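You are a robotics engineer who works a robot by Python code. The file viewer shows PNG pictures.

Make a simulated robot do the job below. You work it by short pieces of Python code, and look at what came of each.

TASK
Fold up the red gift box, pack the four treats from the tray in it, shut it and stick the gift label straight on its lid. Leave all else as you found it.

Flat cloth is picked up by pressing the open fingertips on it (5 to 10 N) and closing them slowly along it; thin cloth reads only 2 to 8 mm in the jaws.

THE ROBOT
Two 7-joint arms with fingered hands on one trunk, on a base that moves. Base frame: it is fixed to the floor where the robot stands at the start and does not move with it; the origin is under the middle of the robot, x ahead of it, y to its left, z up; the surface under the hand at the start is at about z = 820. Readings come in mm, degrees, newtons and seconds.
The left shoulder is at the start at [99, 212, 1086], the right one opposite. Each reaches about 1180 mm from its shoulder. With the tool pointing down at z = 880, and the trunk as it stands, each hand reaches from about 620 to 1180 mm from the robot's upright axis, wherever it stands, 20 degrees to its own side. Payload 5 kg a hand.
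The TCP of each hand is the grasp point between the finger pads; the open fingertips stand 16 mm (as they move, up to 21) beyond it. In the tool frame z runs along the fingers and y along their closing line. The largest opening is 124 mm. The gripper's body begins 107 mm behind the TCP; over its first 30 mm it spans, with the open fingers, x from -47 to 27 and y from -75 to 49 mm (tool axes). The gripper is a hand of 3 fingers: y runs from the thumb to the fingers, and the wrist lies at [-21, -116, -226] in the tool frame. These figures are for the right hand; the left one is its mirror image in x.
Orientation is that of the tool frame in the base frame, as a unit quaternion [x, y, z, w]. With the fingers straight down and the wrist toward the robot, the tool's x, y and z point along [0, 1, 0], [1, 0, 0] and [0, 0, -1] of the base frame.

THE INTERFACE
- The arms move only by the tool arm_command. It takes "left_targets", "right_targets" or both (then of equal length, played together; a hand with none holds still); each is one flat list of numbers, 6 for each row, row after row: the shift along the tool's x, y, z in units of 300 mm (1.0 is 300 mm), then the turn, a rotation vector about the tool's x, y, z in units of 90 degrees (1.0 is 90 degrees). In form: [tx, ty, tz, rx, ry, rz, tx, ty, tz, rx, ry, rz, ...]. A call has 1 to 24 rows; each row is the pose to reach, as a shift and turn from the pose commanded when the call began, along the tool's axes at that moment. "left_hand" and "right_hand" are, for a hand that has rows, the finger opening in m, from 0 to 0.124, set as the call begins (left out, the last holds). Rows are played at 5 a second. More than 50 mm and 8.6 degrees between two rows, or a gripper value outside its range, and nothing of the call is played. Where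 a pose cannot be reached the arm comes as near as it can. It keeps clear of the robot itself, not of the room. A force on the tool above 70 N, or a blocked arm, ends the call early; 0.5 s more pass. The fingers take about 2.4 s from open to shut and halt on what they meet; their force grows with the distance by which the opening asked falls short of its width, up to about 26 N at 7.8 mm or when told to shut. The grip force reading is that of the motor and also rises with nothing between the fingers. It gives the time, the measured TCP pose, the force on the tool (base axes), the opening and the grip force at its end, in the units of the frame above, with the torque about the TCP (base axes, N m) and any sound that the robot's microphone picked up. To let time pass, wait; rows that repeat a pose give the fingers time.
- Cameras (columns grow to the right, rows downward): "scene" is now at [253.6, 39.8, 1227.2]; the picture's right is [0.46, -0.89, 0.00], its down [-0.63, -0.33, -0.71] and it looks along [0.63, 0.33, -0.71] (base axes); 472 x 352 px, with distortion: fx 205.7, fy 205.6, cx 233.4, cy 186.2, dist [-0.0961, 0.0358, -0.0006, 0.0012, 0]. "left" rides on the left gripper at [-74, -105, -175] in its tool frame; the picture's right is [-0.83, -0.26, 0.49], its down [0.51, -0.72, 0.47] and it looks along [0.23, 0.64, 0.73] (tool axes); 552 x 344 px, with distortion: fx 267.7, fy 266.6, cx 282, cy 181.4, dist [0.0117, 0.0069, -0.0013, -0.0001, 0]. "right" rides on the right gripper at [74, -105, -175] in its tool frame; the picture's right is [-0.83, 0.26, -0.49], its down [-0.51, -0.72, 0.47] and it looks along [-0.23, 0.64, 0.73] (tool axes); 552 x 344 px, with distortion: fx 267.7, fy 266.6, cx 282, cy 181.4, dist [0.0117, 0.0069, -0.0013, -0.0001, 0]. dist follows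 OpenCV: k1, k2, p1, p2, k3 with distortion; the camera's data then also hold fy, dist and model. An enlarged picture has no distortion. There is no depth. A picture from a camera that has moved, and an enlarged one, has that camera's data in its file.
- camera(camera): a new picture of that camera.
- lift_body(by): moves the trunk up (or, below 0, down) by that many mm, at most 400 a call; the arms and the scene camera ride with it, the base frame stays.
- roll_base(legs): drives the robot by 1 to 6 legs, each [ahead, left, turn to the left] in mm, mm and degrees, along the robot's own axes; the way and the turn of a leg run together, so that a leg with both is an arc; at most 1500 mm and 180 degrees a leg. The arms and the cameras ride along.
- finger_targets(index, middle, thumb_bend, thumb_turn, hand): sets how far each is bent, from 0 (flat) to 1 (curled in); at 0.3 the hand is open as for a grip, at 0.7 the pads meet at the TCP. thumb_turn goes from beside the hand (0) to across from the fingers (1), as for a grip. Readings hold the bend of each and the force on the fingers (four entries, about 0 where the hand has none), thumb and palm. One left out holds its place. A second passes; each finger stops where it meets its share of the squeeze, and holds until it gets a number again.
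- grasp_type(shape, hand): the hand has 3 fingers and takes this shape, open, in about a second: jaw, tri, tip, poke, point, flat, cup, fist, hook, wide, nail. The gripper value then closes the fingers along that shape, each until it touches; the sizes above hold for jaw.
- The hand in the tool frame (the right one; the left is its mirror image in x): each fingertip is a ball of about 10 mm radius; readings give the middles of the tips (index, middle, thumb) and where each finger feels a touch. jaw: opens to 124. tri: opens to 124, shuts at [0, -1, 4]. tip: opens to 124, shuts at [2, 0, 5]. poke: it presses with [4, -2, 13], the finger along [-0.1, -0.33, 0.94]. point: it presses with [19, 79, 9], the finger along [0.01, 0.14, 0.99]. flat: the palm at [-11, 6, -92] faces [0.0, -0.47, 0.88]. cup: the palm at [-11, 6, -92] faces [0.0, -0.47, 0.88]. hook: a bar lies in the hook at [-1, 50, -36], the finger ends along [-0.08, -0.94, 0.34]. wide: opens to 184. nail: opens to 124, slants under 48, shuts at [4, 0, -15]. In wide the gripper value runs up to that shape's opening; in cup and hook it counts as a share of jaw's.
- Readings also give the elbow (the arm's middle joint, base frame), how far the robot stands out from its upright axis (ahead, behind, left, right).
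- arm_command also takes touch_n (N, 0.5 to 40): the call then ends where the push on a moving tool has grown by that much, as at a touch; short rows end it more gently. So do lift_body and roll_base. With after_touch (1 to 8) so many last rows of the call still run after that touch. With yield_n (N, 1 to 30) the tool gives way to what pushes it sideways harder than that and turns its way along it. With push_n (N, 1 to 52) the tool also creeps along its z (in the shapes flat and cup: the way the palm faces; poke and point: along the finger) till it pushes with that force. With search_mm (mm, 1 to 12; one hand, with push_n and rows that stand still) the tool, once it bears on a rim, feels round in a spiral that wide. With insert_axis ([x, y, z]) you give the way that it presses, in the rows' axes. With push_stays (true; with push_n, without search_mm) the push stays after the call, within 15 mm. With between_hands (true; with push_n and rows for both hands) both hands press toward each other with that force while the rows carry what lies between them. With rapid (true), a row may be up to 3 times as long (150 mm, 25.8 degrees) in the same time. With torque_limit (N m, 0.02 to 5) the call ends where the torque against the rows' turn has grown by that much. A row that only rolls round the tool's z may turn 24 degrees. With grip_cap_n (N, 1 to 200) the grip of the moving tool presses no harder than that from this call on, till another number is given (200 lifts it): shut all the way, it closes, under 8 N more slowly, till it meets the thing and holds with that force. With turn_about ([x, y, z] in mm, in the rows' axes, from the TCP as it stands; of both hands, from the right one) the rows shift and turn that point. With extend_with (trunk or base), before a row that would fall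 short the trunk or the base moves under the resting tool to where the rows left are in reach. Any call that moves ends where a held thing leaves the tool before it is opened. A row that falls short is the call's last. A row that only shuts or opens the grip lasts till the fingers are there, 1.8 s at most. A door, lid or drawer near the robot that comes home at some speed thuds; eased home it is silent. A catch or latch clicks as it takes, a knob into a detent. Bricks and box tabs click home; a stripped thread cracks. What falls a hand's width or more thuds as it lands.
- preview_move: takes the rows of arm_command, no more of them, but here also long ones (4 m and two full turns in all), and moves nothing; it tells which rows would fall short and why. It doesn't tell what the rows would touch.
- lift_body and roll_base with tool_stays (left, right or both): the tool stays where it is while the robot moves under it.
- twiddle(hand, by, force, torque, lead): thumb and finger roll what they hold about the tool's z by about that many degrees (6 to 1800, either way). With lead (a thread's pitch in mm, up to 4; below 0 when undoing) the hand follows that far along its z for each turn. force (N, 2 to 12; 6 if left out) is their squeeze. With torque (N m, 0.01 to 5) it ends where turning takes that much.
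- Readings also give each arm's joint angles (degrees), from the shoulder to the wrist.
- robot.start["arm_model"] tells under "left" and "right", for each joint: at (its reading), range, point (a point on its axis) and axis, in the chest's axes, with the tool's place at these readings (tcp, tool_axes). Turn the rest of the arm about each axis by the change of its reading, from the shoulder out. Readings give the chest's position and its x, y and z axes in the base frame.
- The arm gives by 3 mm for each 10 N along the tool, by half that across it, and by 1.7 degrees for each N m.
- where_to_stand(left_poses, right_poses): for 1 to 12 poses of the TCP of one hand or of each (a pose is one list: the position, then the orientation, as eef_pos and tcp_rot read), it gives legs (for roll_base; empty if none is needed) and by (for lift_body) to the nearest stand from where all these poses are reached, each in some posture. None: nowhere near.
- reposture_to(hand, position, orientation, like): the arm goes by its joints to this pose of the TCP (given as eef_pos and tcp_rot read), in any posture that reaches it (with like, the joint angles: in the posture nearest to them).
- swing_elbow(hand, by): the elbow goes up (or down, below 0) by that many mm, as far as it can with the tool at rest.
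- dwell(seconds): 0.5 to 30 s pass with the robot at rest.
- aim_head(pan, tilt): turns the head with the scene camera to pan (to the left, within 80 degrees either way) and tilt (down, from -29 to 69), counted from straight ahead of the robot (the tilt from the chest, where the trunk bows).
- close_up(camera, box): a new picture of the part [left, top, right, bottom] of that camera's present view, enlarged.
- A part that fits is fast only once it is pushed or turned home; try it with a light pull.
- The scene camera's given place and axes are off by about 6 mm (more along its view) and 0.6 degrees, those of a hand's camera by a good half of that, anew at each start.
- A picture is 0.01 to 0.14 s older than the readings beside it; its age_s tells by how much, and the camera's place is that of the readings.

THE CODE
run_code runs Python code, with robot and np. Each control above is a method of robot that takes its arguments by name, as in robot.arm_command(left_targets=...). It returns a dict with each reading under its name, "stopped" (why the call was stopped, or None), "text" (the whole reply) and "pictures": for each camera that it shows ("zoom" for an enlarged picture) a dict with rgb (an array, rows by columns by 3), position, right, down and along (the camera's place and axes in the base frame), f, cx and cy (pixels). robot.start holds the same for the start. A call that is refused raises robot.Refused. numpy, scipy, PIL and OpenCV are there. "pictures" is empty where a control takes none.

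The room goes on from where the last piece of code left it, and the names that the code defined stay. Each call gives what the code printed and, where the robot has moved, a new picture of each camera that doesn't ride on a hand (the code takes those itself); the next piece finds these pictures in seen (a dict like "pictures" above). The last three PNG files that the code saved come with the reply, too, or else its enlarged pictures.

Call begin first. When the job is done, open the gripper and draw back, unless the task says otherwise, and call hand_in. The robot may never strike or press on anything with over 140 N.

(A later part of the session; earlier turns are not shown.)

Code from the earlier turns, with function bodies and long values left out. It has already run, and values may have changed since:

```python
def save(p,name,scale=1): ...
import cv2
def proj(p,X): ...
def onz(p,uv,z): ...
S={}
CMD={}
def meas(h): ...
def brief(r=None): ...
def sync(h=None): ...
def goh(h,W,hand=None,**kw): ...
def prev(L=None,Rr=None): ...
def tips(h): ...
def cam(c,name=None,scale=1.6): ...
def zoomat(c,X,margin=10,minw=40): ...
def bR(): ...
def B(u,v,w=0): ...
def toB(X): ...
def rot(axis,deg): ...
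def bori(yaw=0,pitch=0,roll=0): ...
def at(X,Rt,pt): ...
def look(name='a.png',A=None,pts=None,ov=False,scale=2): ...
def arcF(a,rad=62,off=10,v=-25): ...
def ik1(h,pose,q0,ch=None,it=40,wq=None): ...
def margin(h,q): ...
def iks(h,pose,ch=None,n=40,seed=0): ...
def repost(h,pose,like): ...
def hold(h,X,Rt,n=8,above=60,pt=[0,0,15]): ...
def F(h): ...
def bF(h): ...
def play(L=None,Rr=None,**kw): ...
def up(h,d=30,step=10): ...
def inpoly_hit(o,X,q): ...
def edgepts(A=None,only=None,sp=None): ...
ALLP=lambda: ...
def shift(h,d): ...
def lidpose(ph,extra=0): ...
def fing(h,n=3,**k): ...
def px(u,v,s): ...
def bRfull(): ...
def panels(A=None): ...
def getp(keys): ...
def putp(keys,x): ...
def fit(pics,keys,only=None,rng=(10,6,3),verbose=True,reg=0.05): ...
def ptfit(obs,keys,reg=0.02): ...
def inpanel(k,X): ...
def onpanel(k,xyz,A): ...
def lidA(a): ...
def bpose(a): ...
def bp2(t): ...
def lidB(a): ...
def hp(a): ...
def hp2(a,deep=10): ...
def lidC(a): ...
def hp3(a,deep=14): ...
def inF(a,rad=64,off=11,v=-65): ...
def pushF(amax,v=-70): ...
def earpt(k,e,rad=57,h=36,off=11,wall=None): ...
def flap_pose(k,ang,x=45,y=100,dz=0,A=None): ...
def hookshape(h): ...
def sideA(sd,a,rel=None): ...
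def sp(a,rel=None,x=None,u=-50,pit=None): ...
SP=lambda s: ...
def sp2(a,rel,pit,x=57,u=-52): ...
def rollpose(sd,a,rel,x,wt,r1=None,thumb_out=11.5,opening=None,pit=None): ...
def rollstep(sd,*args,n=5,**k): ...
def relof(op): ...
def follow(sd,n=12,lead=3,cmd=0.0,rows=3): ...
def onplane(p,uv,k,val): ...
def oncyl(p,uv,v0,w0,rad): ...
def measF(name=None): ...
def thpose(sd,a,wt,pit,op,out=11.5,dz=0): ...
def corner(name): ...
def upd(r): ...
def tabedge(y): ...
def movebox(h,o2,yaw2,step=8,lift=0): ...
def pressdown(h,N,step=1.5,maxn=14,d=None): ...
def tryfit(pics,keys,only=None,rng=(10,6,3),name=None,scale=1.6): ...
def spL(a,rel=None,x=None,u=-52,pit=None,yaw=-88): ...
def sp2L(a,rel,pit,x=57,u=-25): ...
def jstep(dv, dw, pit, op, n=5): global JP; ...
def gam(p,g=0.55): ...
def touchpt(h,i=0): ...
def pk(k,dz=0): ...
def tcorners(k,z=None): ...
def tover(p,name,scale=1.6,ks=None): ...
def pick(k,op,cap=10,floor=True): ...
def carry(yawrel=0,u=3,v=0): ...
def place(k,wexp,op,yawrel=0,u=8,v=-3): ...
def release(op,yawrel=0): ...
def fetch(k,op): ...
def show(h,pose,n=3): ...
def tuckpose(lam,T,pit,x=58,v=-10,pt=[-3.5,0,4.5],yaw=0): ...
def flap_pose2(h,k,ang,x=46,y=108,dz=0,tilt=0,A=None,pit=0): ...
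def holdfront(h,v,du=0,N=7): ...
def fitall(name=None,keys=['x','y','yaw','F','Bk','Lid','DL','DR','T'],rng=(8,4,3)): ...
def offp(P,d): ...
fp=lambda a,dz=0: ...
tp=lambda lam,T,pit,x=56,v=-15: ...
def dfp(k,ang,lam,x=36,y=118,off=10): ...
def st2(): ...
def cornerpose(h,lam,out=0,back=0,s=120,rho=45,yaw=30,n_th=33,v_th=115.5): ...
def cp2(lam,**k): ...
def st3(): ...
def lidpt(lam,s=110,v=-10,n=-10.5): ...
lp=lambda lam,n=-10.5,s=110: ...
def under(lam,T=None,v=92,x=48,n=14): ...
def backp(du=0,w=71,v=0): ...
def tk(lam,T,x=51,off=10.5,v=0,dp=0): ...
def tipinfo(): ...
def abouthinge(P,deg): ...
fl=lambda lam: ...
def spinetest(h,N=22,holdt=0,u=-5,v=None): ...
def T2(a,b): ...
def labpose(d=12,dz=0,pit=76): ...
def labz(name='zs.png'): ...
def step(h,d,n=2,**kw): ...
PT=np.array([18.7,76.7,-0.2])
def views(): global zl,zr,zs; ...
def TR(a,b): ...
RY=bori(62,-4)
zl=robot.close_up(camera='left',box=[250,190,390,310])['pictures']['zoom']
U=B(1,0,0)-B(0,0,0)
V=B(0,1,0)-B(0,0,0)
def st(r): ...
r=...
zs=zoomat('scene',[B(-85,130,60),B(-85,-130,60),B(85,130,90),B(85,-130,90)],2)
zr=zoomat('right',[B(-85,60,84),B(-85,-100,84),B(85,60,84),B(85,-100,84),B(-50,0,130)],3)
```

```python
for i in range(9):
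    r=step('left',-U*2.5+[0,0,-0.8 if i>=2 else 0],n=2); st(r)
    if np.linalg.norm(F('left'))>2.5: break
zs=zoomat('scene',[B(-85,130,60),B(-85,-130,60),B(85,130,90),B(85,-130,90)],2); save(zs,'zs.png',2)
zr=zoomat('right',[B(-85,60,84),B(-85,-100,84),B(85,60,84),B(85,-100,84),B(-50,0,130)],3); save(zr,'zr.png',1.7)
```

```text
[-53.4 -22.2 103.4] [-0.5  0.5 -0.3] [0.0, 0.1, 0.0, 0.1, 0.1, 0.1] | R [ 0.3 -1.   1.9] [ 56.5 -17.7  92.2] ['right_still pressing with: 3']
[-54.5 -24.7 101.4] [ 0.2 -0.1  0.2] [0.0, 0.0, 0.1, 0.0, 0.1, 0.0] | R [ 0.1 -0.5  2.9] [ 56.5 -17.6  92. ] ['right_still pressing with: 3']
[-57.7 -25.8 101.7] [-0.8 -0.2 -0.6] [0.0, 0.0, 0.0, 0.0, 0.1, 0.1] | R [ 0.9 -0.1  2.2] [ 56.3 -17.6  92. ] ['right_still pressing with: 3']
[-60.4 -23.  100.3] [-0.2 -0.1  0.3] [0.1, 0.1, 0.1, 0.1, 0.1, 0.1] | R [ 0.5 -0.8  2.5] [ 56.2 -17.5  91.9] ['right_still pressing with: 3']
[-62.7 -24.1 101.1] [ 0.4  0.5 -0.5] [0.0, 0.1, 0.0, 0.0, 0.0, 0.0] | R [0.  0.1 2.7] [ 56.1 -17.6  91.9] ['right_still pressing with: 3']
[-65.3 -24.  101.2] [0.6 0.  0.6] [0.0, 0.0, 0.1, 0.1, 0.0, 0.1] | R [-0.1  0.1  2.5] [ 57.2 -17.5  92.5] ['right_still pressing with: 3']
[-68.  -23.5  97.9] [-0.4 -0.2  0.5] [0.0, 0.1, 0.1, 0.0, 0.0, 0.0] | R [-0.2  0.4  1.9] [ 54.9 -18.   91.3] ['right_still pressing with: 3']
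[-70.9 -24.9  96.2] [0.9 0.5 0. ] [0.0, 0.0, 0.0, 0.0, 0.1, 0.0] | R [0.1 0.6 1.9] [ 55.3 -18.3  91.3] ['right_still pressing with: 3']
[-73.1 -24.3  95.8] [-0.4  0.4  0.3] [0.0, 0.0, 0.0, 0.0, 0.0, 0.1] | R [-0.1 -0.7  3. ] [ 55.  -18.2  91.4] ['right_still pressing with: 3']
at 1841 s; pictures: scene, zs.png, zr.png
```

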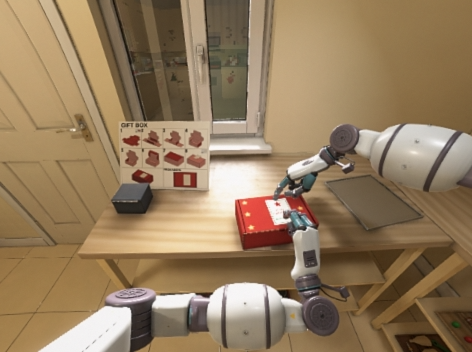

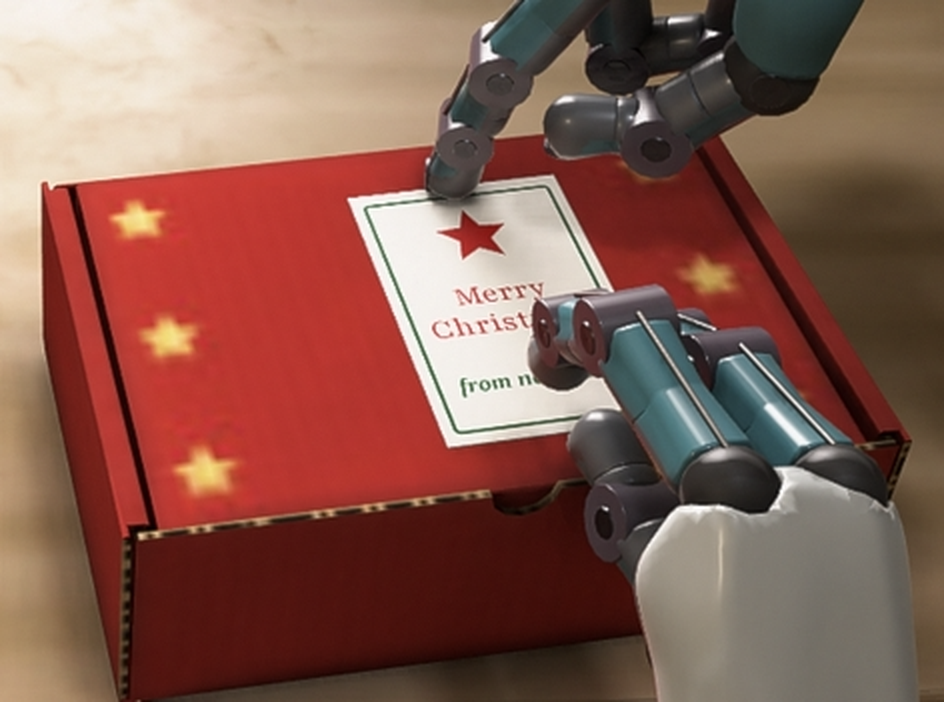

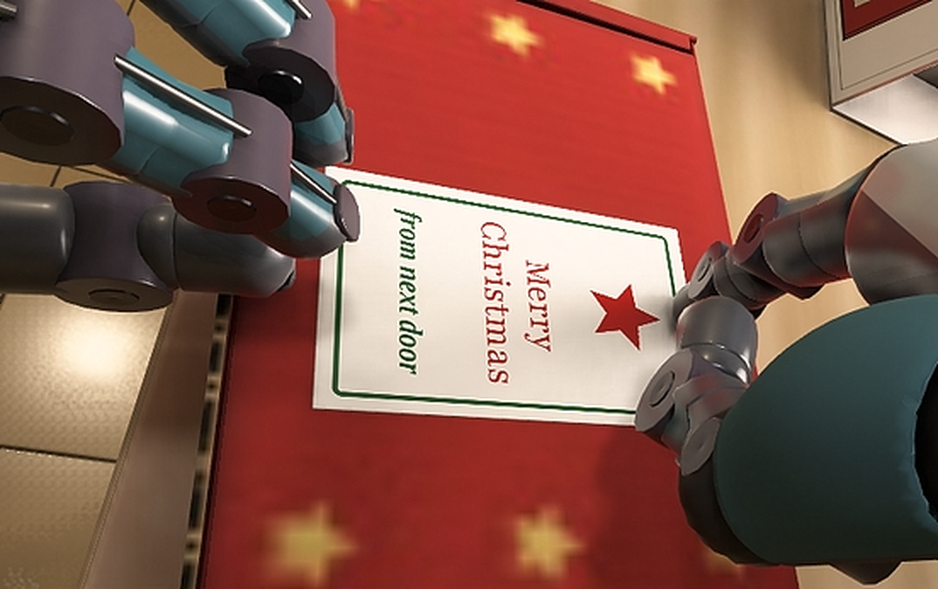

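```python
p,Rt=CMD['left']
r=goh('left',[(p-U*25+[0,0,6],Rt),(p-U*50+[0,0,50],Rt),(p-U*50+V*190+[0,0,110],Rt)],step=15)
zs=zoomat('scene',[B(-85,130,60),B(-85,-130,60),B(85,130,90),B(85,-130,90)],2); save(zs,'zs.png',2)
def lidview(pic,name,w=82.5,s=3):
    us=100-np.arange(200*s)/s; vs=140-np.arange(280*s)/s
    G=np.stack(np.meshgrid(us,vs,indexing='ij'),-1).reshape(-1,2)
    X=B(0,0,w)+G[:,:1]*U+G[:,1:]*V
    uv=proj(pic,X).astype(np.float32).reshape(200*s,280*s,2)
    im=np.ascontiguousarray(cv2.remap(pic['rgb'],uv[...,0],uv[...,1],cv2.INTER_CUBIC)); raw=im.copy()
    q=np.array([[57,17.5],[57,-57.5],[-57,-57.5],[-57,17.5]])
    cv2.polylines(im,[np.round(np.c_[(140-q[:,1])*s,(100-q[:,0])*s]).astype(np.int32)],True,(0,120,255),1)
    save(im,name); return raw
raw=lidview(zs,'top.png')
print(toB(onz(zr,[px(*a,1.7) for a in [(677,228),(326,167),(313,408),(653,73),(514,33),(543,546),(311,546)]],822+80.5)).round(1))
```

```text
l p=[ 437.6  111.5 1046.3] F=[-0.9 -0.1  0.4] w=13.3 ff=[0.0, 0.0, 0.0, 0.0, 0.0, 0.0] q=[60, 32, -77, 136, -76, -96, 68]
r p=[673.7 -84.6 919.6] F=[-0.1  0.7  2.6] w=119.0 ff=[2.9, 0.1, 0.1, 0.1, 0.1, 0.0] q=[114, 46, -95, 86, 110, -56, -43]
  > left joints allow a turn about the tool's z of: [40.0, -150.0]
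[[ 61.5  19.4  80.5]
 [-53.4  15.6  80.5]
 [-53.4 -58.7  80.5]
 [ 62.4  93.3  80.5]
 [  5.9  92.1  80.5]
 [  3.4 -93.7  80.5]
 [-52.3 -92.9  80.5]]
at 1845 s; pictures: scene, zs.png, top.png
```

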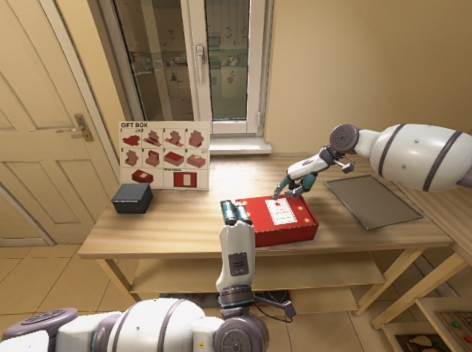

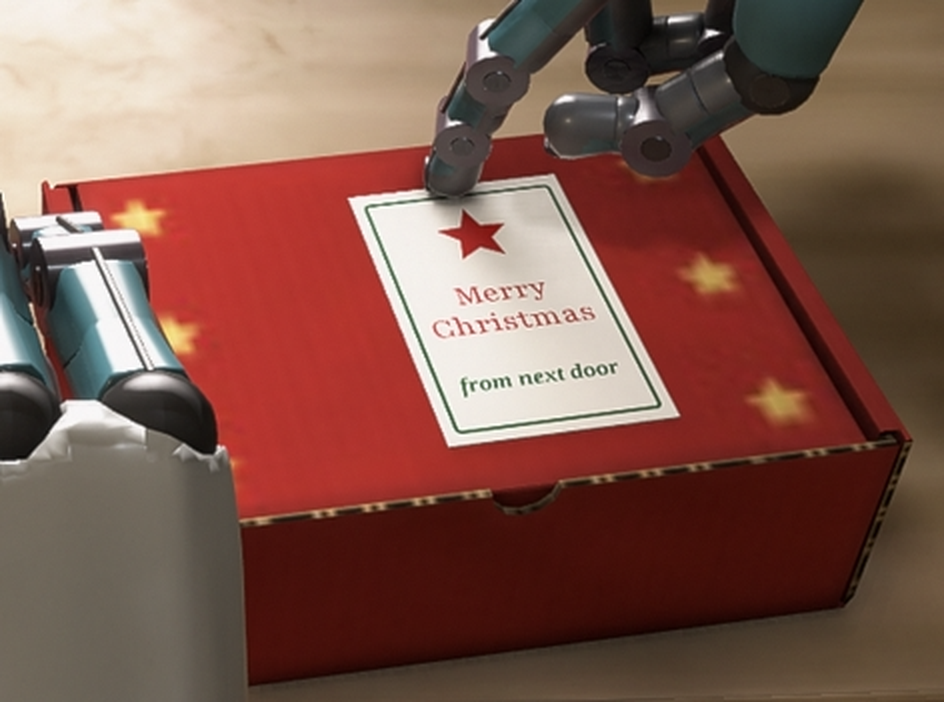

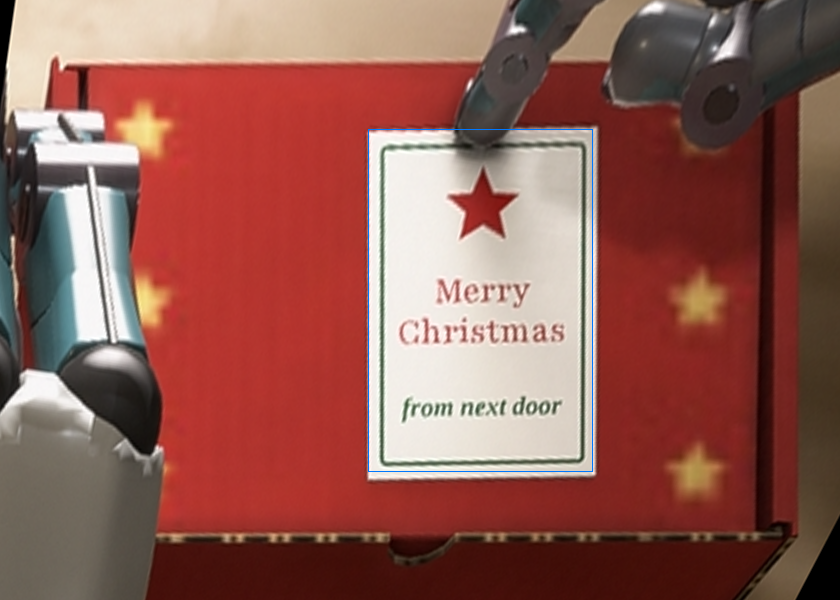

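```python
RY=bori(55,-6)
def presspt(u,v,N=11,rows=10):
    sync('right')
    t=toB(tips('right')[0])
    W=[]
    if t[2]<98: goh('right',shift('right',[0,0,11]),step=4,quiet=True); sync('right')
    goh('right',at(B(u+3,v-1.5,102),RY,PT),step=14,quiet=True)
    goh('right',at(B(u+3,v-1.5,93),RY,PT),step=4,quiet=True)
    r=play(Rr=[CMD['right']]*rows,push_n=N,quiet=True)
    print((u,v),toB(tips('right')[0]).round(1),F('right'),S['right_finger forces'][0],r['stopped'],[l for l in r['text'].split('\n') if 'heard' in l])
    return r
sync('right')
r=play(Rr=[CMD['right']]*10,push_n=10); print(toB(tips('right')[0]))
presspt(0,-20,12,14)
zs=zoomat('scene',[B(-85,130,60),B(-85,-130,60),B(85,130,90),B(85,-130,90)],2); save(zs,'zs.png',2)
```

```text
l p=[ 437.3  110.8 1044.9] F=[0.5 0.1 0.9] w=13.3 ff=[0.0, 0.0, 0.0, 0.0, 0.1, 0.1] q=[60, 32, -77, 136, -76, -96, 68]
r p=[673.  -83.2 916. ] F=[ 0.7 -2.9  8.9] w=119.0 ff=[9.1, 0.0, 0.0, 0.0, 0.0, 0.0] q=[113, 46, -94, 86, 111, -56, -44]
  > right joints allow a turn about the tool's z of: [200.0, -140.0]
[ 57.8 -16.9  90.6]
(0, -20) [  4.1 -17.7  89.2] [-1.4 -2.3 10.3] 10.9 None []
at 1854 s; pictures: scene, zs.png
```

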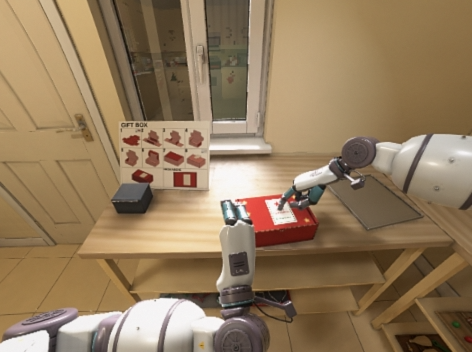

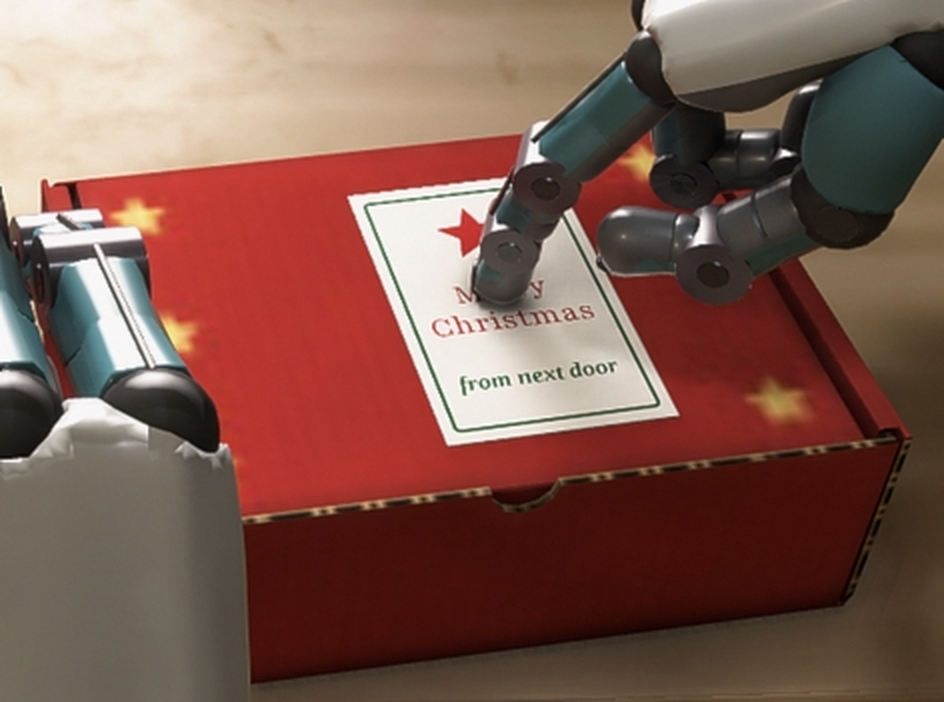

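```python
for u,v in [(24,-20),(-24,-20),(-47,-20),(-47,6),(-24,6),(0,6),(24,6),(47,6),(47,-20),(47,-48),(24,-48),(0,-48),(-24,-48),(-47,-48)]:
    r=presspt(u,v,11,11)
    if r['stopped']: break
sync('right'); goh('right',shift('right',[0,0,14]),step=4,quiet=True); sync('right')
goh('right',at(B(40,-150,170),RY,PT),step=20)
zs=zoomat('scene',[B(-85,130,60),B(-85,-130,60),B(85,130,90),B(85,-130,90)],2); save(zs,'zs.png',2)
raw=lidview(zs,'top.png')
```

```text
(24, -20) [ 28.1 -21.3  92.3] [-0.8 -3.2 11.3] 10.6 None []
(-24, -20) [-19.3 -19.2  90.6] [-1.2 -1.3 10.5] 10.5 None []
(-47, -20) [-41.8 -21.1  87.9] [-1.8 -4.8 11.9] 11.6 None []
(-47, 6) [-42.2   5.2  88.5] [-0.2 -3.3 11.2] 10.6 None []
(-24, 6) [-21.5   4.4  90.5] [-0.8 -4.  11.4] 11.3 None []
(0, 6) [ 2.3  6.1 89.9] [-1.7 -3.  10.8] 10.9 None []
(24, 6) [26.8  5.3 90.3] [ 0.8 -3.4 10.4] 10.1 None []
(47, 6) [50.2  6.4 91.1] [-1.1 -3.3 10.5] 10.3 None []
(47, -20) [ 48.2 -19.5  91.4] [-2.4 -3.4 10.4] 10.6 None []
(47, -48) [ 50.9 -50.   91.5] [-0.7 -3.9 10.9] 10.8 None []
(24, -48) [ 25.7 -49.3  89.3] [-1.9 -1.8 10.7] 10.9 None []
(0, -48) [  4.  -46.2  89.6] [-0.9 -1.8 11. ] 11.2 None []
(-24, -48) [-19.6 -47.4  89.1] [-0.2 -4.1 10.2] 9.6 None []
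(-47, -48) [-43.1 -46.9  88.1] [-1.3 -2.3 12.5] 12.1 None []
l p=[ 439.1  111.4 1044.3] F=[-0.7 -0.2 -0.1] w=13.3 ff=[0.0, 0.0, 0.0, 0.0, 0.0, 0.1] q=[60, 32, -77, 136, -76, -96, 68]
r p=[ 689.5 -213.6 1000.9] F=[ 0.3 -0.7 -0.5] w=0.0 ff=[0.1, 0.1, 0.0, 0.1, 0.0, 0.1] q=[110, 54, -78, 84, 105, -71, -42]
  > right joints allow a turn about the tool's z of: [210.0, -130.0]
at 1933 s; pictures: scene, zs.png, top.png
```

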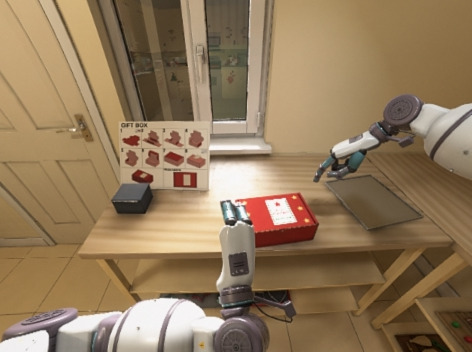

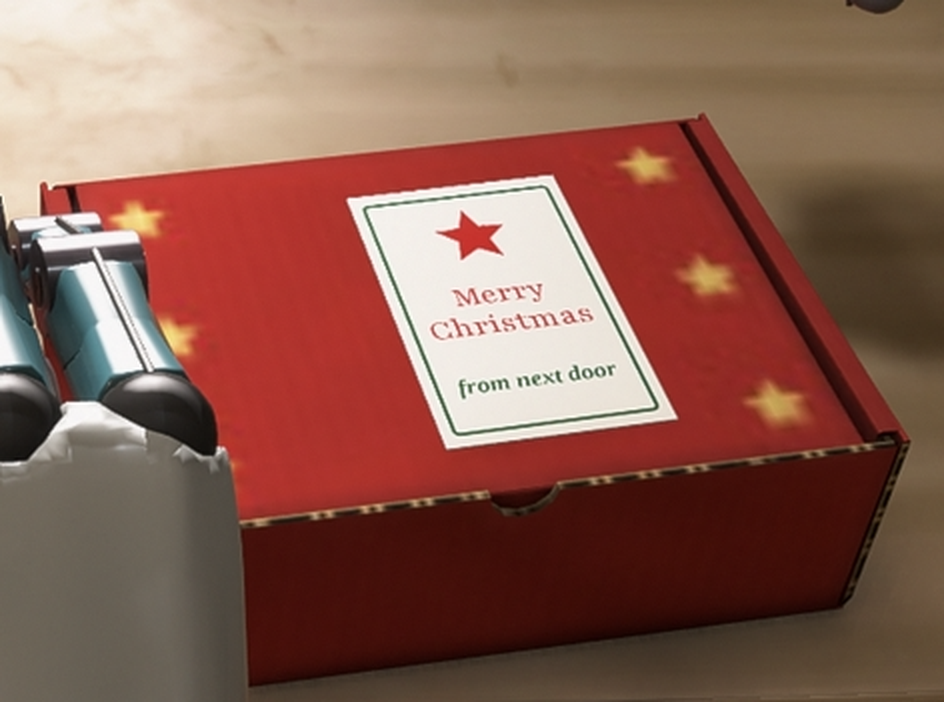

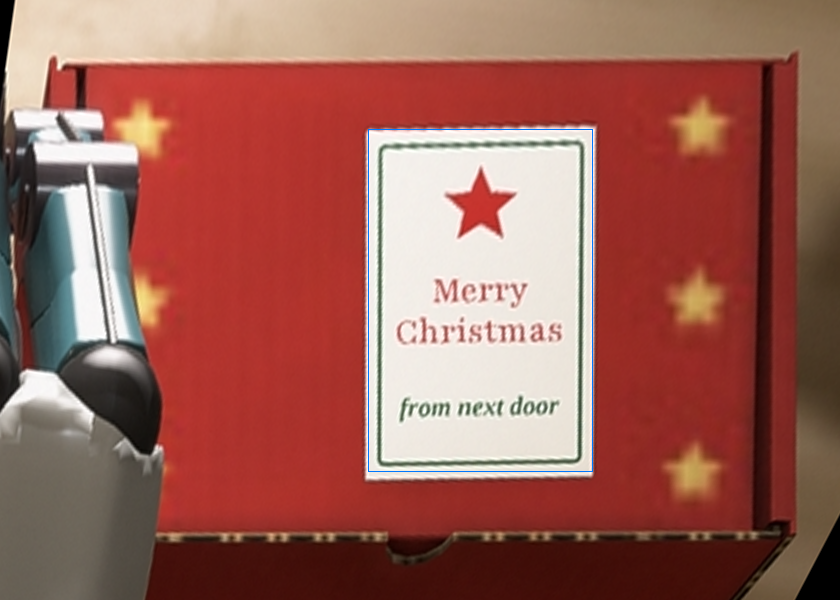

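```python
Lq=bori(-25,2); Rq=bori(15,2)
PLn=np.array([-18.7,76.7,-0.2])
tg=at(B(-5,150,230),Lq,PLn); show('left',tg); show('left',at(B(-5,119.5,92),Lq,PLn))
W=[(np.array([470,220,1100.]),bori(-10,45)),tg,at(B(-5,119.5,92),Lq,PLn)]
prev(L=W)
```

```text
[(12, [88, 44, -51, 132, 49, -98, 58]), (12, [94, 47, -59, 132, -129, 94, -119]), (12, [138, 50, -108, 132, 59, -68, 79])]
   [(15, [65, 35, -46, 129, 28, -95, 48]), (15, [64, 34, -45, 129, 27, -96, 47]), (15, [83, 44, -66, 129, 35, -86, 63])]
left hand would fall short: row 1, 2, 3 (row 1: joint 4 at its end (1 is at the shoulder); short by 80.0 mm and 21.0 degrees; another posture of the arm reaches the last pose; with extend_with the robot looks for a place from which the rows are in reach)
at 1933 s; pictures: scene
```

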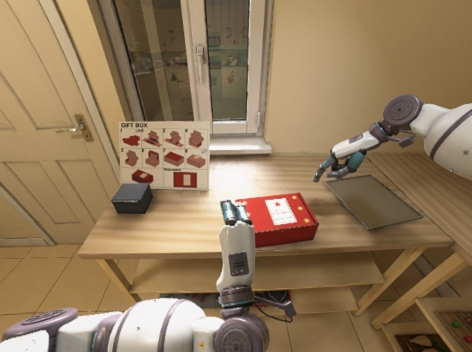

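```python
for yw in (-25,-45,-60):
    q=bori(yw,2); tg=at(B(-5,135,200),q,PLn); print(yw,tg[0]); show('left',tg); show('left',at(B(-5,119.5,92),q,PLn))
    W=[(np.array([570,110,1080.]),bori(0,76)),(np.array([600,130,1080.]),bori(yw/2,45)),(np.array([600,150,1060.]),bori(yw,20)),tg,at(B(-5,119.5,92),q,PLn)]
    prev(L=W)
```

```text
-25 [ 485.4  148.3 1019.1]
   [(12, [88, 43, -56, 132, 46, -95, 60]), (12, [91, 45, -60, 132, -133, 93, -118]), (12, [93, 46, -63, 132, 48, -92, 63])]
   [(15, [65, 35, -46, 129, 28, -95, 48]), (15, [64, 34, -45, 129, 27, -96, 47]), (15, [83, 44, -66, 129, 35, -86, 63])]
every row is in reach
-45 [ 499.1  172.  1019.1]
   [(17, [69, 35, -30, 127, 50, -97, 24]), (17, [86, 49, -52, 127, 58, -80, 36]), (17, [80, 46, -45, 127, 56, -85, 33])]
   [(19, [54, 26, -25, 125, 36, -93, 13]), (19, [71, 45, -49, 125, -135, 77, -149]), (19, [81, 50, -62, 125, 47, -70, 38])]
every row is in reach
-60 [ 514.4  185.8 1019.1]
   [(23, [83, 49, -47, 121, 68, -76, 14]), (23, [94, 54, -61, 121, 72, -68, 17]), (22, [76, 44, -38, 122, 65, -83, 11])]
   [(25, [58, 31, -26, 119, 51, -87, -1]), (25, [58, 33, -28, 119, 52, -85, 0]), (25, [76, 48, -53, 119, 60, -67, 13])]
every row is in reach
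at 1933 s; pictures: scene
```

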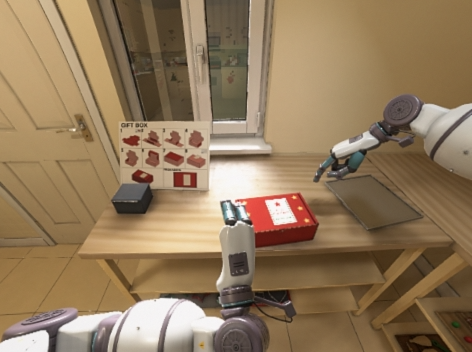

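```python
Lq=bori(-45,2); tg=at(B(-5,135,200),Lq,PLn)
W=[(np.array([570,110,1080.]),bori(0,76)),(np.array([600,130,1080.]),bori(-22,45)),(np.array([600,150,1060.]),bori(-45,20)),tg]
r=goh('left',W,step=25,grip_cap_n=200)
r=upd(robot.grasp_type(shape='point',hand='left')); upd(robot.dwell(seconds=1.5)); sync()
PL=np.array(S['left_fingertips'][0],float); PT=np.array(S['right_fingertips'][0],float); print(PL,PT); brief()
zs=zoomat('scene',[B(-85,130,60),B(-85,-130,60),B(85,130,90),B(85,-130,90),B(-85,130,0)],2); save(zs,'zs.png',2)
pl=cam('left','l.png',1.7)
```

```text
l p=[ 499.2  173.6 1018.1] F=[-0.4  0.2  0.7] w=13.3 ff=[0.1, 0.0, 0.1, 0.1, 0.0, 0.1] q=[93, 52, -62, 127, 59, -75, 39]
r p=[ 689.5 -214.9 1002. ] F=[0.1 0.1 0.6] w=0.0 ff=[0.1, 0.0, 0.1, 0.0, 0.1, 0.0] q=[110, 54, -78, 84, 105, -71, -42]
  > left joints allow a turn about the tool's z of: [210.0, -120.0]
[-17.7  77.6   0.3] [19.1 76.6  0.6]
l p=[ 499.6  173.5 1018.2] F=[-0.2 -0.1 -0.1] w=119.2 ff=[0.0, 0.0, 0.0, 0.1, 0.1, 0.0] q=[93, 52, -62, 127, 60, -75, 38]
r p=[ 689.8 -215.  1001.8] F=[ 0.  -0.2 -0.4] w=0.0 ff=[0.0, 0.1, 0.0, 0.0, 0.0, 0.0] q=[110, 54, -78, 84, 105, -71, -42]
at 1941 s; pictures: scene, zs.png, l.png
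```

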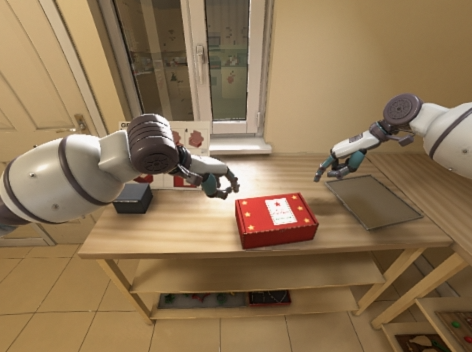

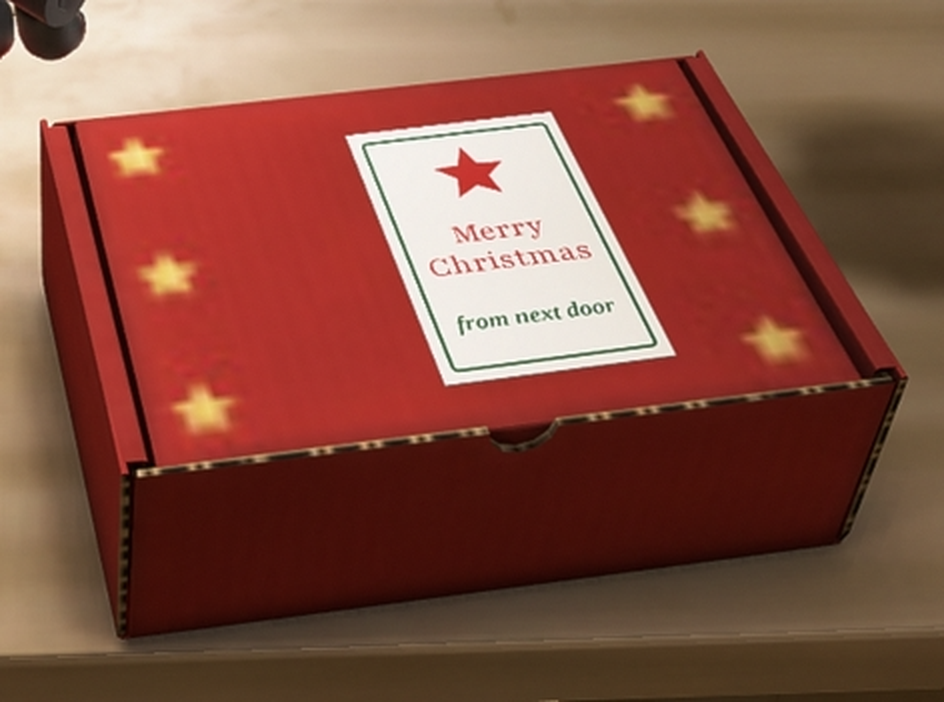

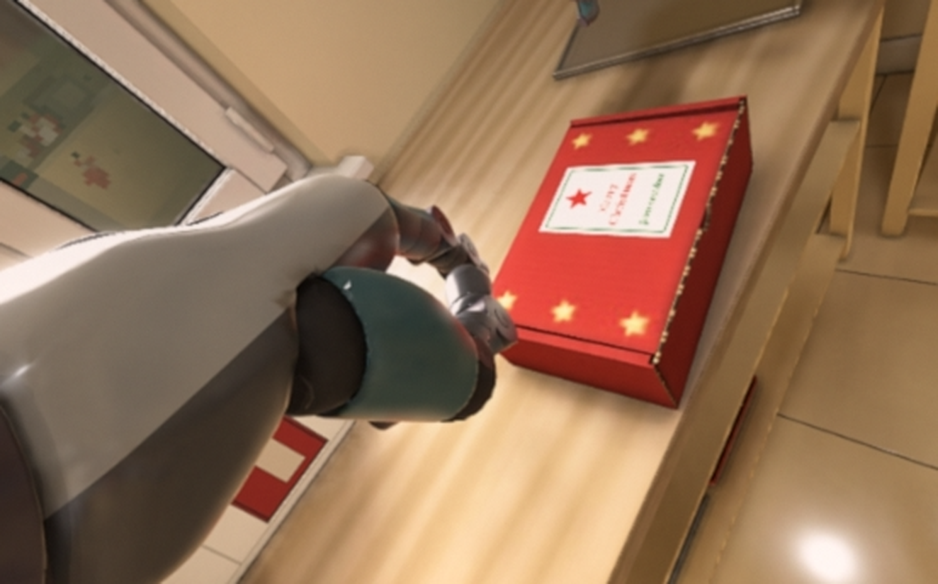

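```python
Lq=bori(-45,-5)
goh('left',[at(B(-2,70,140),Lq,PL),at(B(-2,70,102),Lq,PL)],step=14,quiet=True)
goh('left',at(B(-2,70,93),Lq,PL),step=4,quiet=True)
r=play(L=[CMD['left']]*10,push_n=11,push_stays=True,quiet=True); print('L',toB(tips('left')[0]).round(1),F('left'))
goh('right',[at(B(10,-30,140),RY,PT)],step=20,quiet=True)
r=presspt(0,-12,4,8)
sync('right'); p0,Rt=CMD['right']; t0=toB(tips('right')[0])
for k in range(3):
    p0,Rt=CMD['right']
    r=play(Rr=[(p0-V*1.0*(i+1),Rt) for i in range(4)],push_n=4,quiet=True)
    print(toB(tips('right')[0]).round(1),F('right'),'L',F('left'),r['stopped'])
zs=zoomat('scene',[B(-85,130,60),B(-85,-130,60),B(85,130,90),B(85,-130,90),B(-85,130,0)],2); save(zs,'zs.png',2)
raw=lidview(zs,'top.png')
```

```text
L [-2.5 68.9 88.9] [-3.4  3.1 10.7]
(0, -12) [  2.  -12.   90.7] [-0.7 -1.6  3.3] 3.0 None []
[  2.9 -12.5  90.5] [0.9 1.5 3.5] L [-1.8  0.9 10.8] None
[  1.9 -18.1  90.6] [-0.7  0.7  4.8] L [0.3 0.9 9.2] None
[  2.7 -21.6  90.5] [-1.6  1.5  4.2] L [ 0.2 -0.6 10.6] None
at 1957 s; pictures: scene, zs.png, top.png
```

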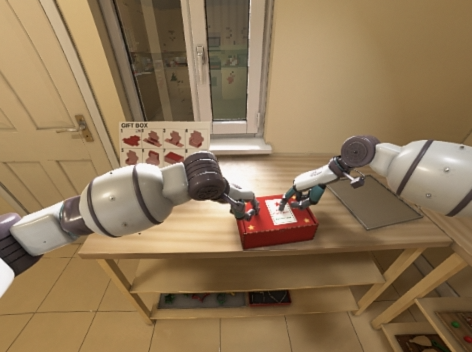

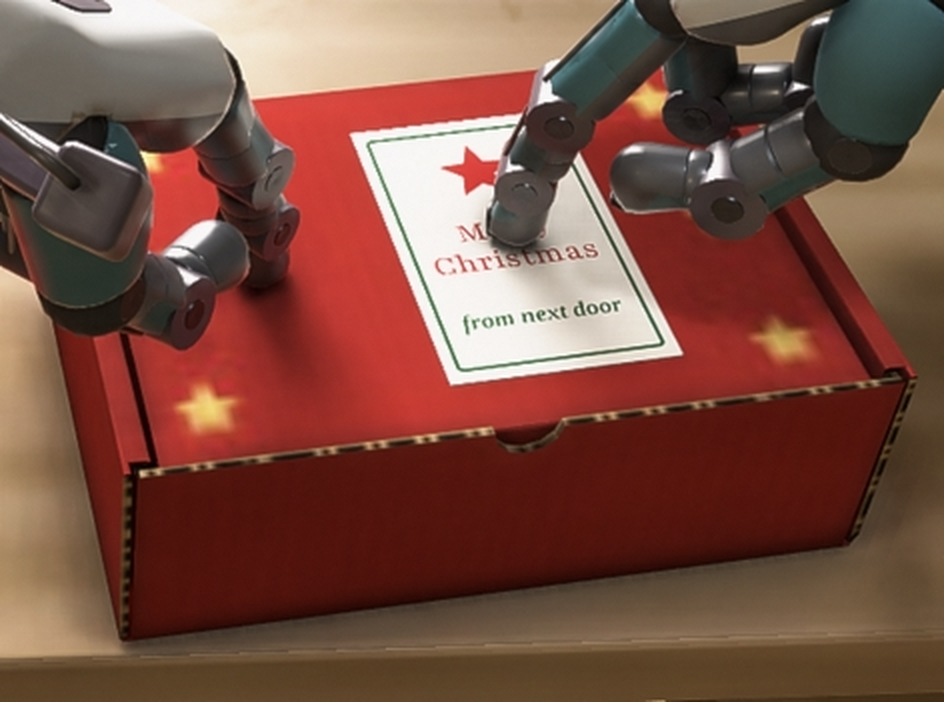

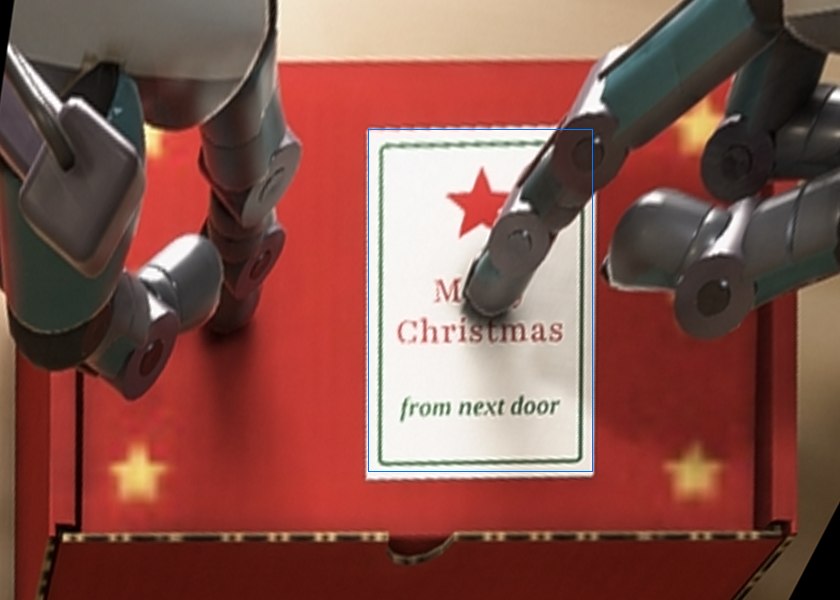

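```python
for k,u in enumerate((0,17,34,49,-17,-34,-49)):
    r=presspt(u,9,8,7)
    p0,Rt=meas('right'); CMD['right']=(p0-[0,0,2.0],Rt); sync('right')
    r=play(Rr=[(p0-V*3.0*(i+1),Rt) for i in range(20)],push_n=8,quiet=True)
    print('   end',toB(tips('right')[0]).round(1),F('right'),'L',F('left'),toB(tips('left')[0]).round(1),r['stopped'],[l for l in r['text'].split('\n') if 'heard' in l])
    if r['stopped']: break
sync('right'); goh('right',shift('right',[0,0,25]),step=5,quiet=True); sync('right')
zs=zoomat('scene',[B(-85,130,60),B(-85,-130,60),B(85,130,90),B(85,-130,90),B(-85,130,0)],2); save(zs,'zs.png',2)
raw=lidview(zs,'top.png')
```

```text
(0, 9) [ 1.8  8.7 90.1] [-0.9 -2.2  7.2] 6.7 None []
   end [  4.6 -49.4  91. ] [-1.1  2.2  8.8] L [1.9 0.7 9.8] [-0.7 65.3 88.9] None []
(17, 9) [23.5  9.4 89.6] [-1.  -2.2  7.4] 7.5 None []
   end [ 25.4 -48.6  90.2] [-2.5  1.2  7.9] L [ 1.  -0.7  9.9] [-1.9 66.4 88.4] None []
(34, 9) [38.4  9.6 91.4] [ 0.2 -2.4  8.1] 8.0 None []
   end [ 38.7 -45.8  90.5] [-2.1  2.3  8.5] L [ 1.2 -1.5 10.8] [-1.7 66.9 89.9] None []
(49, 9) [52.6  8.2 91.6] [-1.  -1.5  6.8] 6.4 None []
   end [ 53.4 -47.9  91.6] [-1.5  2.2  6.9] L [ 0.5 -1.4 11.1] [-0.7 66.4 88.6] None []
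(-17, 9) [-11.9   8.8  90.2] [-2.1 -3.5  7.6] 8.0 None []
   end [-12.  -50.4  91.2] [-0.8  2.   8.7] L [ 0.3 -0.7  9.9] [-2.  66.2 89. ] None []
(-34, 9) [-29.5   7.6  89. ] [-1.1 -3.3  7.9] 7.8 None []
   end [-32.  -49.   90.4] [-0.9  2.2  6.9] L [ 0.2 -0.2 11.8] [-2.1 67.  88.3] None []
(-49, 9) [-43.7   7.9  89. ] [-0.5 -2.   7.3] 7.4 None []
   end [-44.3 -49.2  88.9] [-1.6  3.2  8.3] L [ 0.3  0.6 11.1] [-3.6 67.6 90. ] None []
at 2028 s; pictures: scene, zs.png, top.png
```

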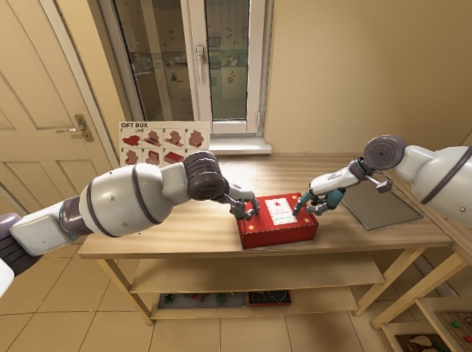

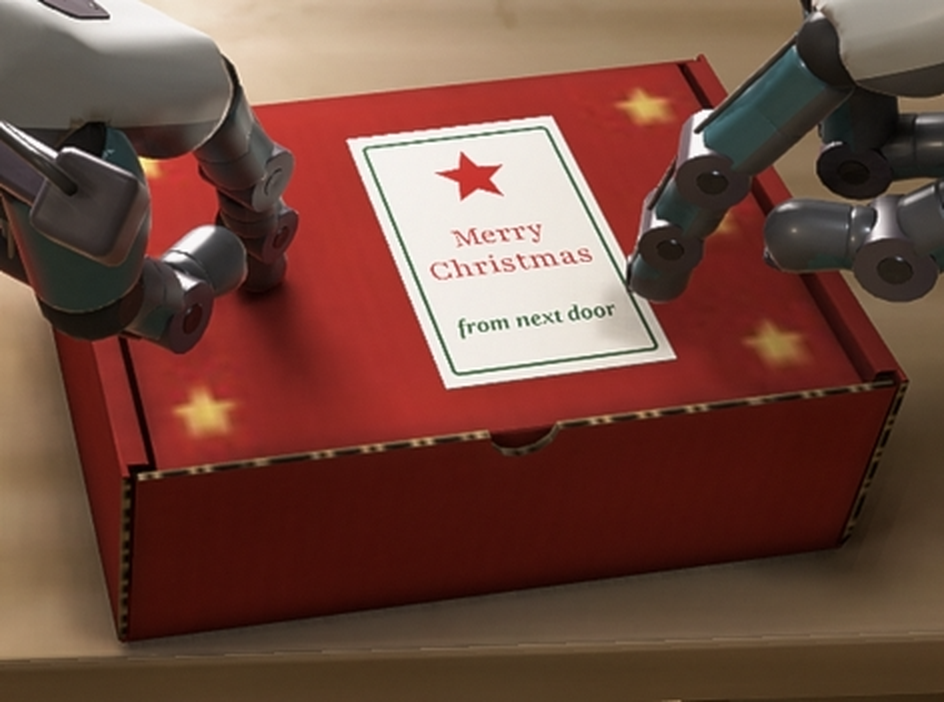

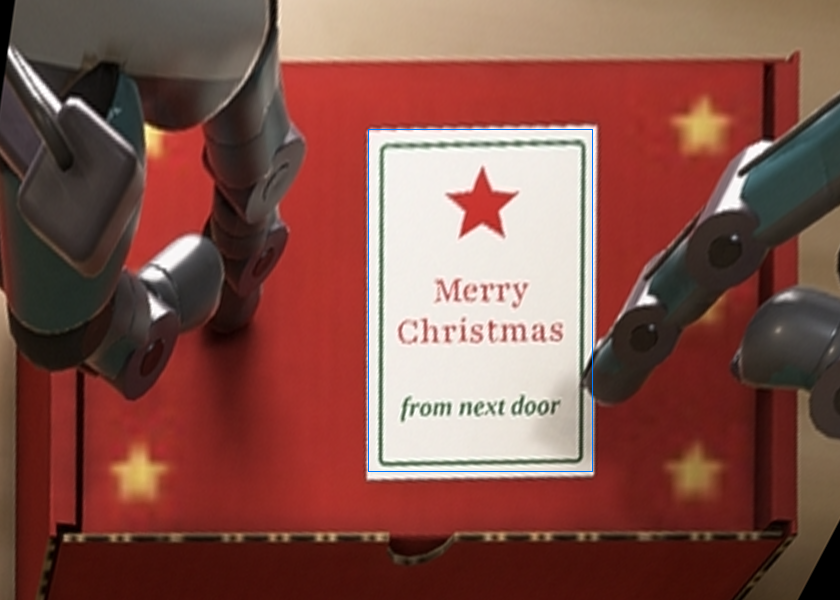

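```python
RY0=RY; RY=bori(55,16)
goh('right',at(B(0,-20,112),RY,PT),step=10,quiet=True)
r=presspt(0,-14,3,8); print(S['right_touch'])
sync('right')
for k in range(3):
    p0,Rt=CMD['right']
    r=play(Rr=[(p0-V*1.0*(i+1),Rt) for i in range(4)],push_n=3,quiet=True)
    print(toB(tips('right')[0]).round(1),F('right'),S['right_finger forces'],'L',F('left'),r['stopped'])
sync('right'); goh('right',shift('right',[0,0,25]),step=4,quiet=True); sync('right')
RY=RY0
zs=zoomat('scene',[B(-85,130,60),B(-85,-130,60),B(85,130,90),B(85,-130,90),B(-85,130,0)],2); save(zs,'zs.png',2)
raw=lidview(zs,'top.png')
```

```text
(0, -14) [  5.  -13.2  90.2] [-0.4 -0.5  3.7] 2.9 None []
[[18.8, 76.1, 7.8], None, None]
[  5.1 -15.   90.1] [0.5 2.  3.1] [3.5, 0.0, 0.0, 0.0, 0.1, 0.0] L [-0.4  0.2  9.8] None
[  7.3 -18.9  89.6] [-1.1  1.1  3.7] [4.2, 0.0, 0.1, 0.0, 0.0, 0.0] L [ 1.  -0.8 11.3] None
[  6.4 -24.2  90.5] [-1.   1.   4.2] [3.9, 0.0, 0.0, 0.1, 0.0, 0.0] L [-1.6  0.3 10.8] None
at 2039 s; pictures: scene, zs.png, top.png
```

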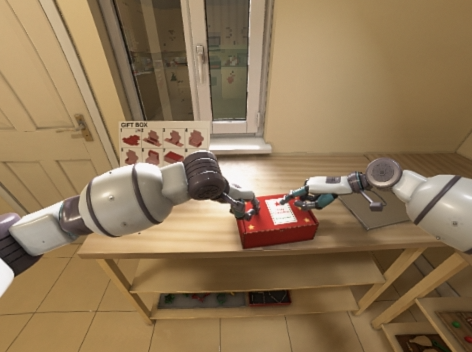

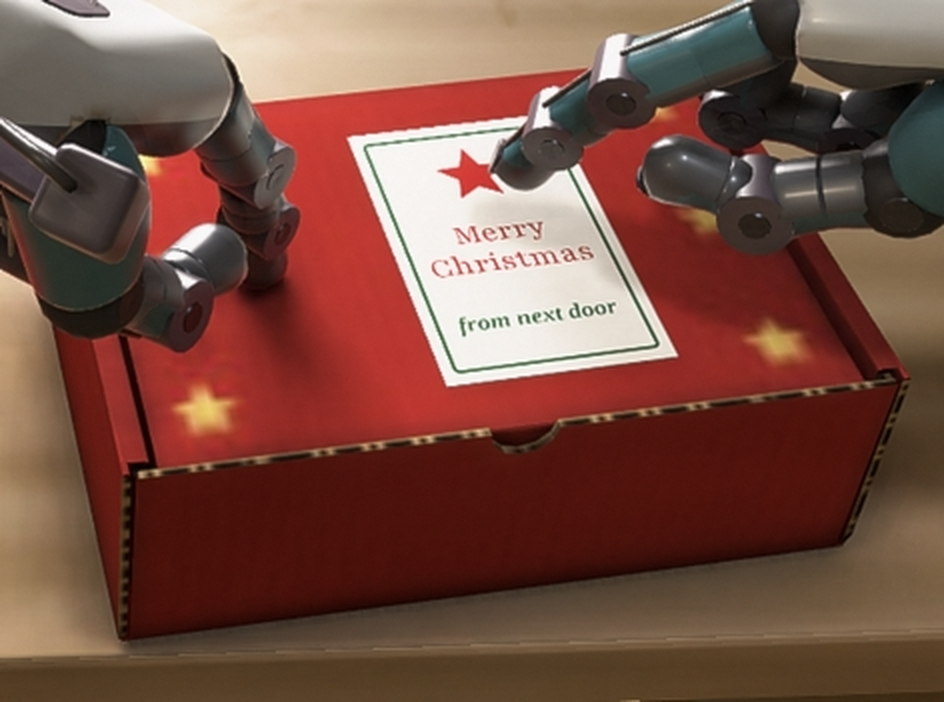

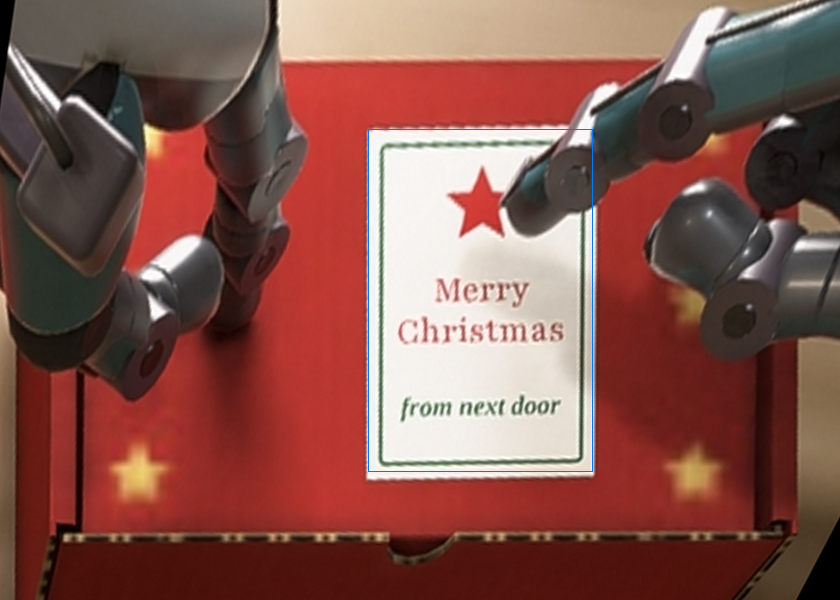

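```python
goh('right',at(B(20,-72,112),RY,PT),step=10,quiet=True)
r=presspt(20,-72,2.5,8); print(S['right_touch'])
sync('right')
for k in range(5):
    p0,Rt=CMD['right']
    r=play(Rr=[(p0+V*1.0*(i+1),Rt) for i in range(4)],push_n=2.5,quiet=True)
    print(toB(tips('right')[0]).round(1),F('right'),S['right_finger forces'][0],S['right_touch'][0],r['stopped'])
sync('right'); goh('right',shift('right',[0,0,25]),step=4,quiet=True); sync('right')
goh('right',at(B(-5,-119,150),bori(30,0),PT),step=14,quiet=True)
zs=zoomat('scene',[B(-85,130,60),B(-85,-130,60),B(85,130,90),B(85,-130,90),B(-85,130,0)],2); save(zs,'zs.png',2)
raw=lidview(zs,'top.png')
```

```text
(20, -72) [ 23.7 -72.2  89.7] [ 0.6 -0.6  3.5] 3.2 None []
[[15.3, 83.6, 7.9], None, None]
[ 23.1 -69.4  91.1] [ 0.3 -1.7  2.8] 2.8 [15.6, 83.8, 8.2] None
[ 24.  -66.8  90. ] [-0.8 -2.4  4.2] 4.8 [17.1, 84.2, 8.5] None
[ 23.9 -66.   90.8] [ 2.4 -3.6  2.9] 6.6 [21.9, 81.6, 8.5] None
[ 22.1 -56.5  92.5] [0.3 0.2 0. ] 0.2 [21.9, 81.6, 8.5] None
[ 23.8 -54.2  91.5] [-0.2 -0.9  3.6] 3.5 [15.0, 83.7, 8.3] None
at 2055 s; pictures: scene, zs.png, top.png
```

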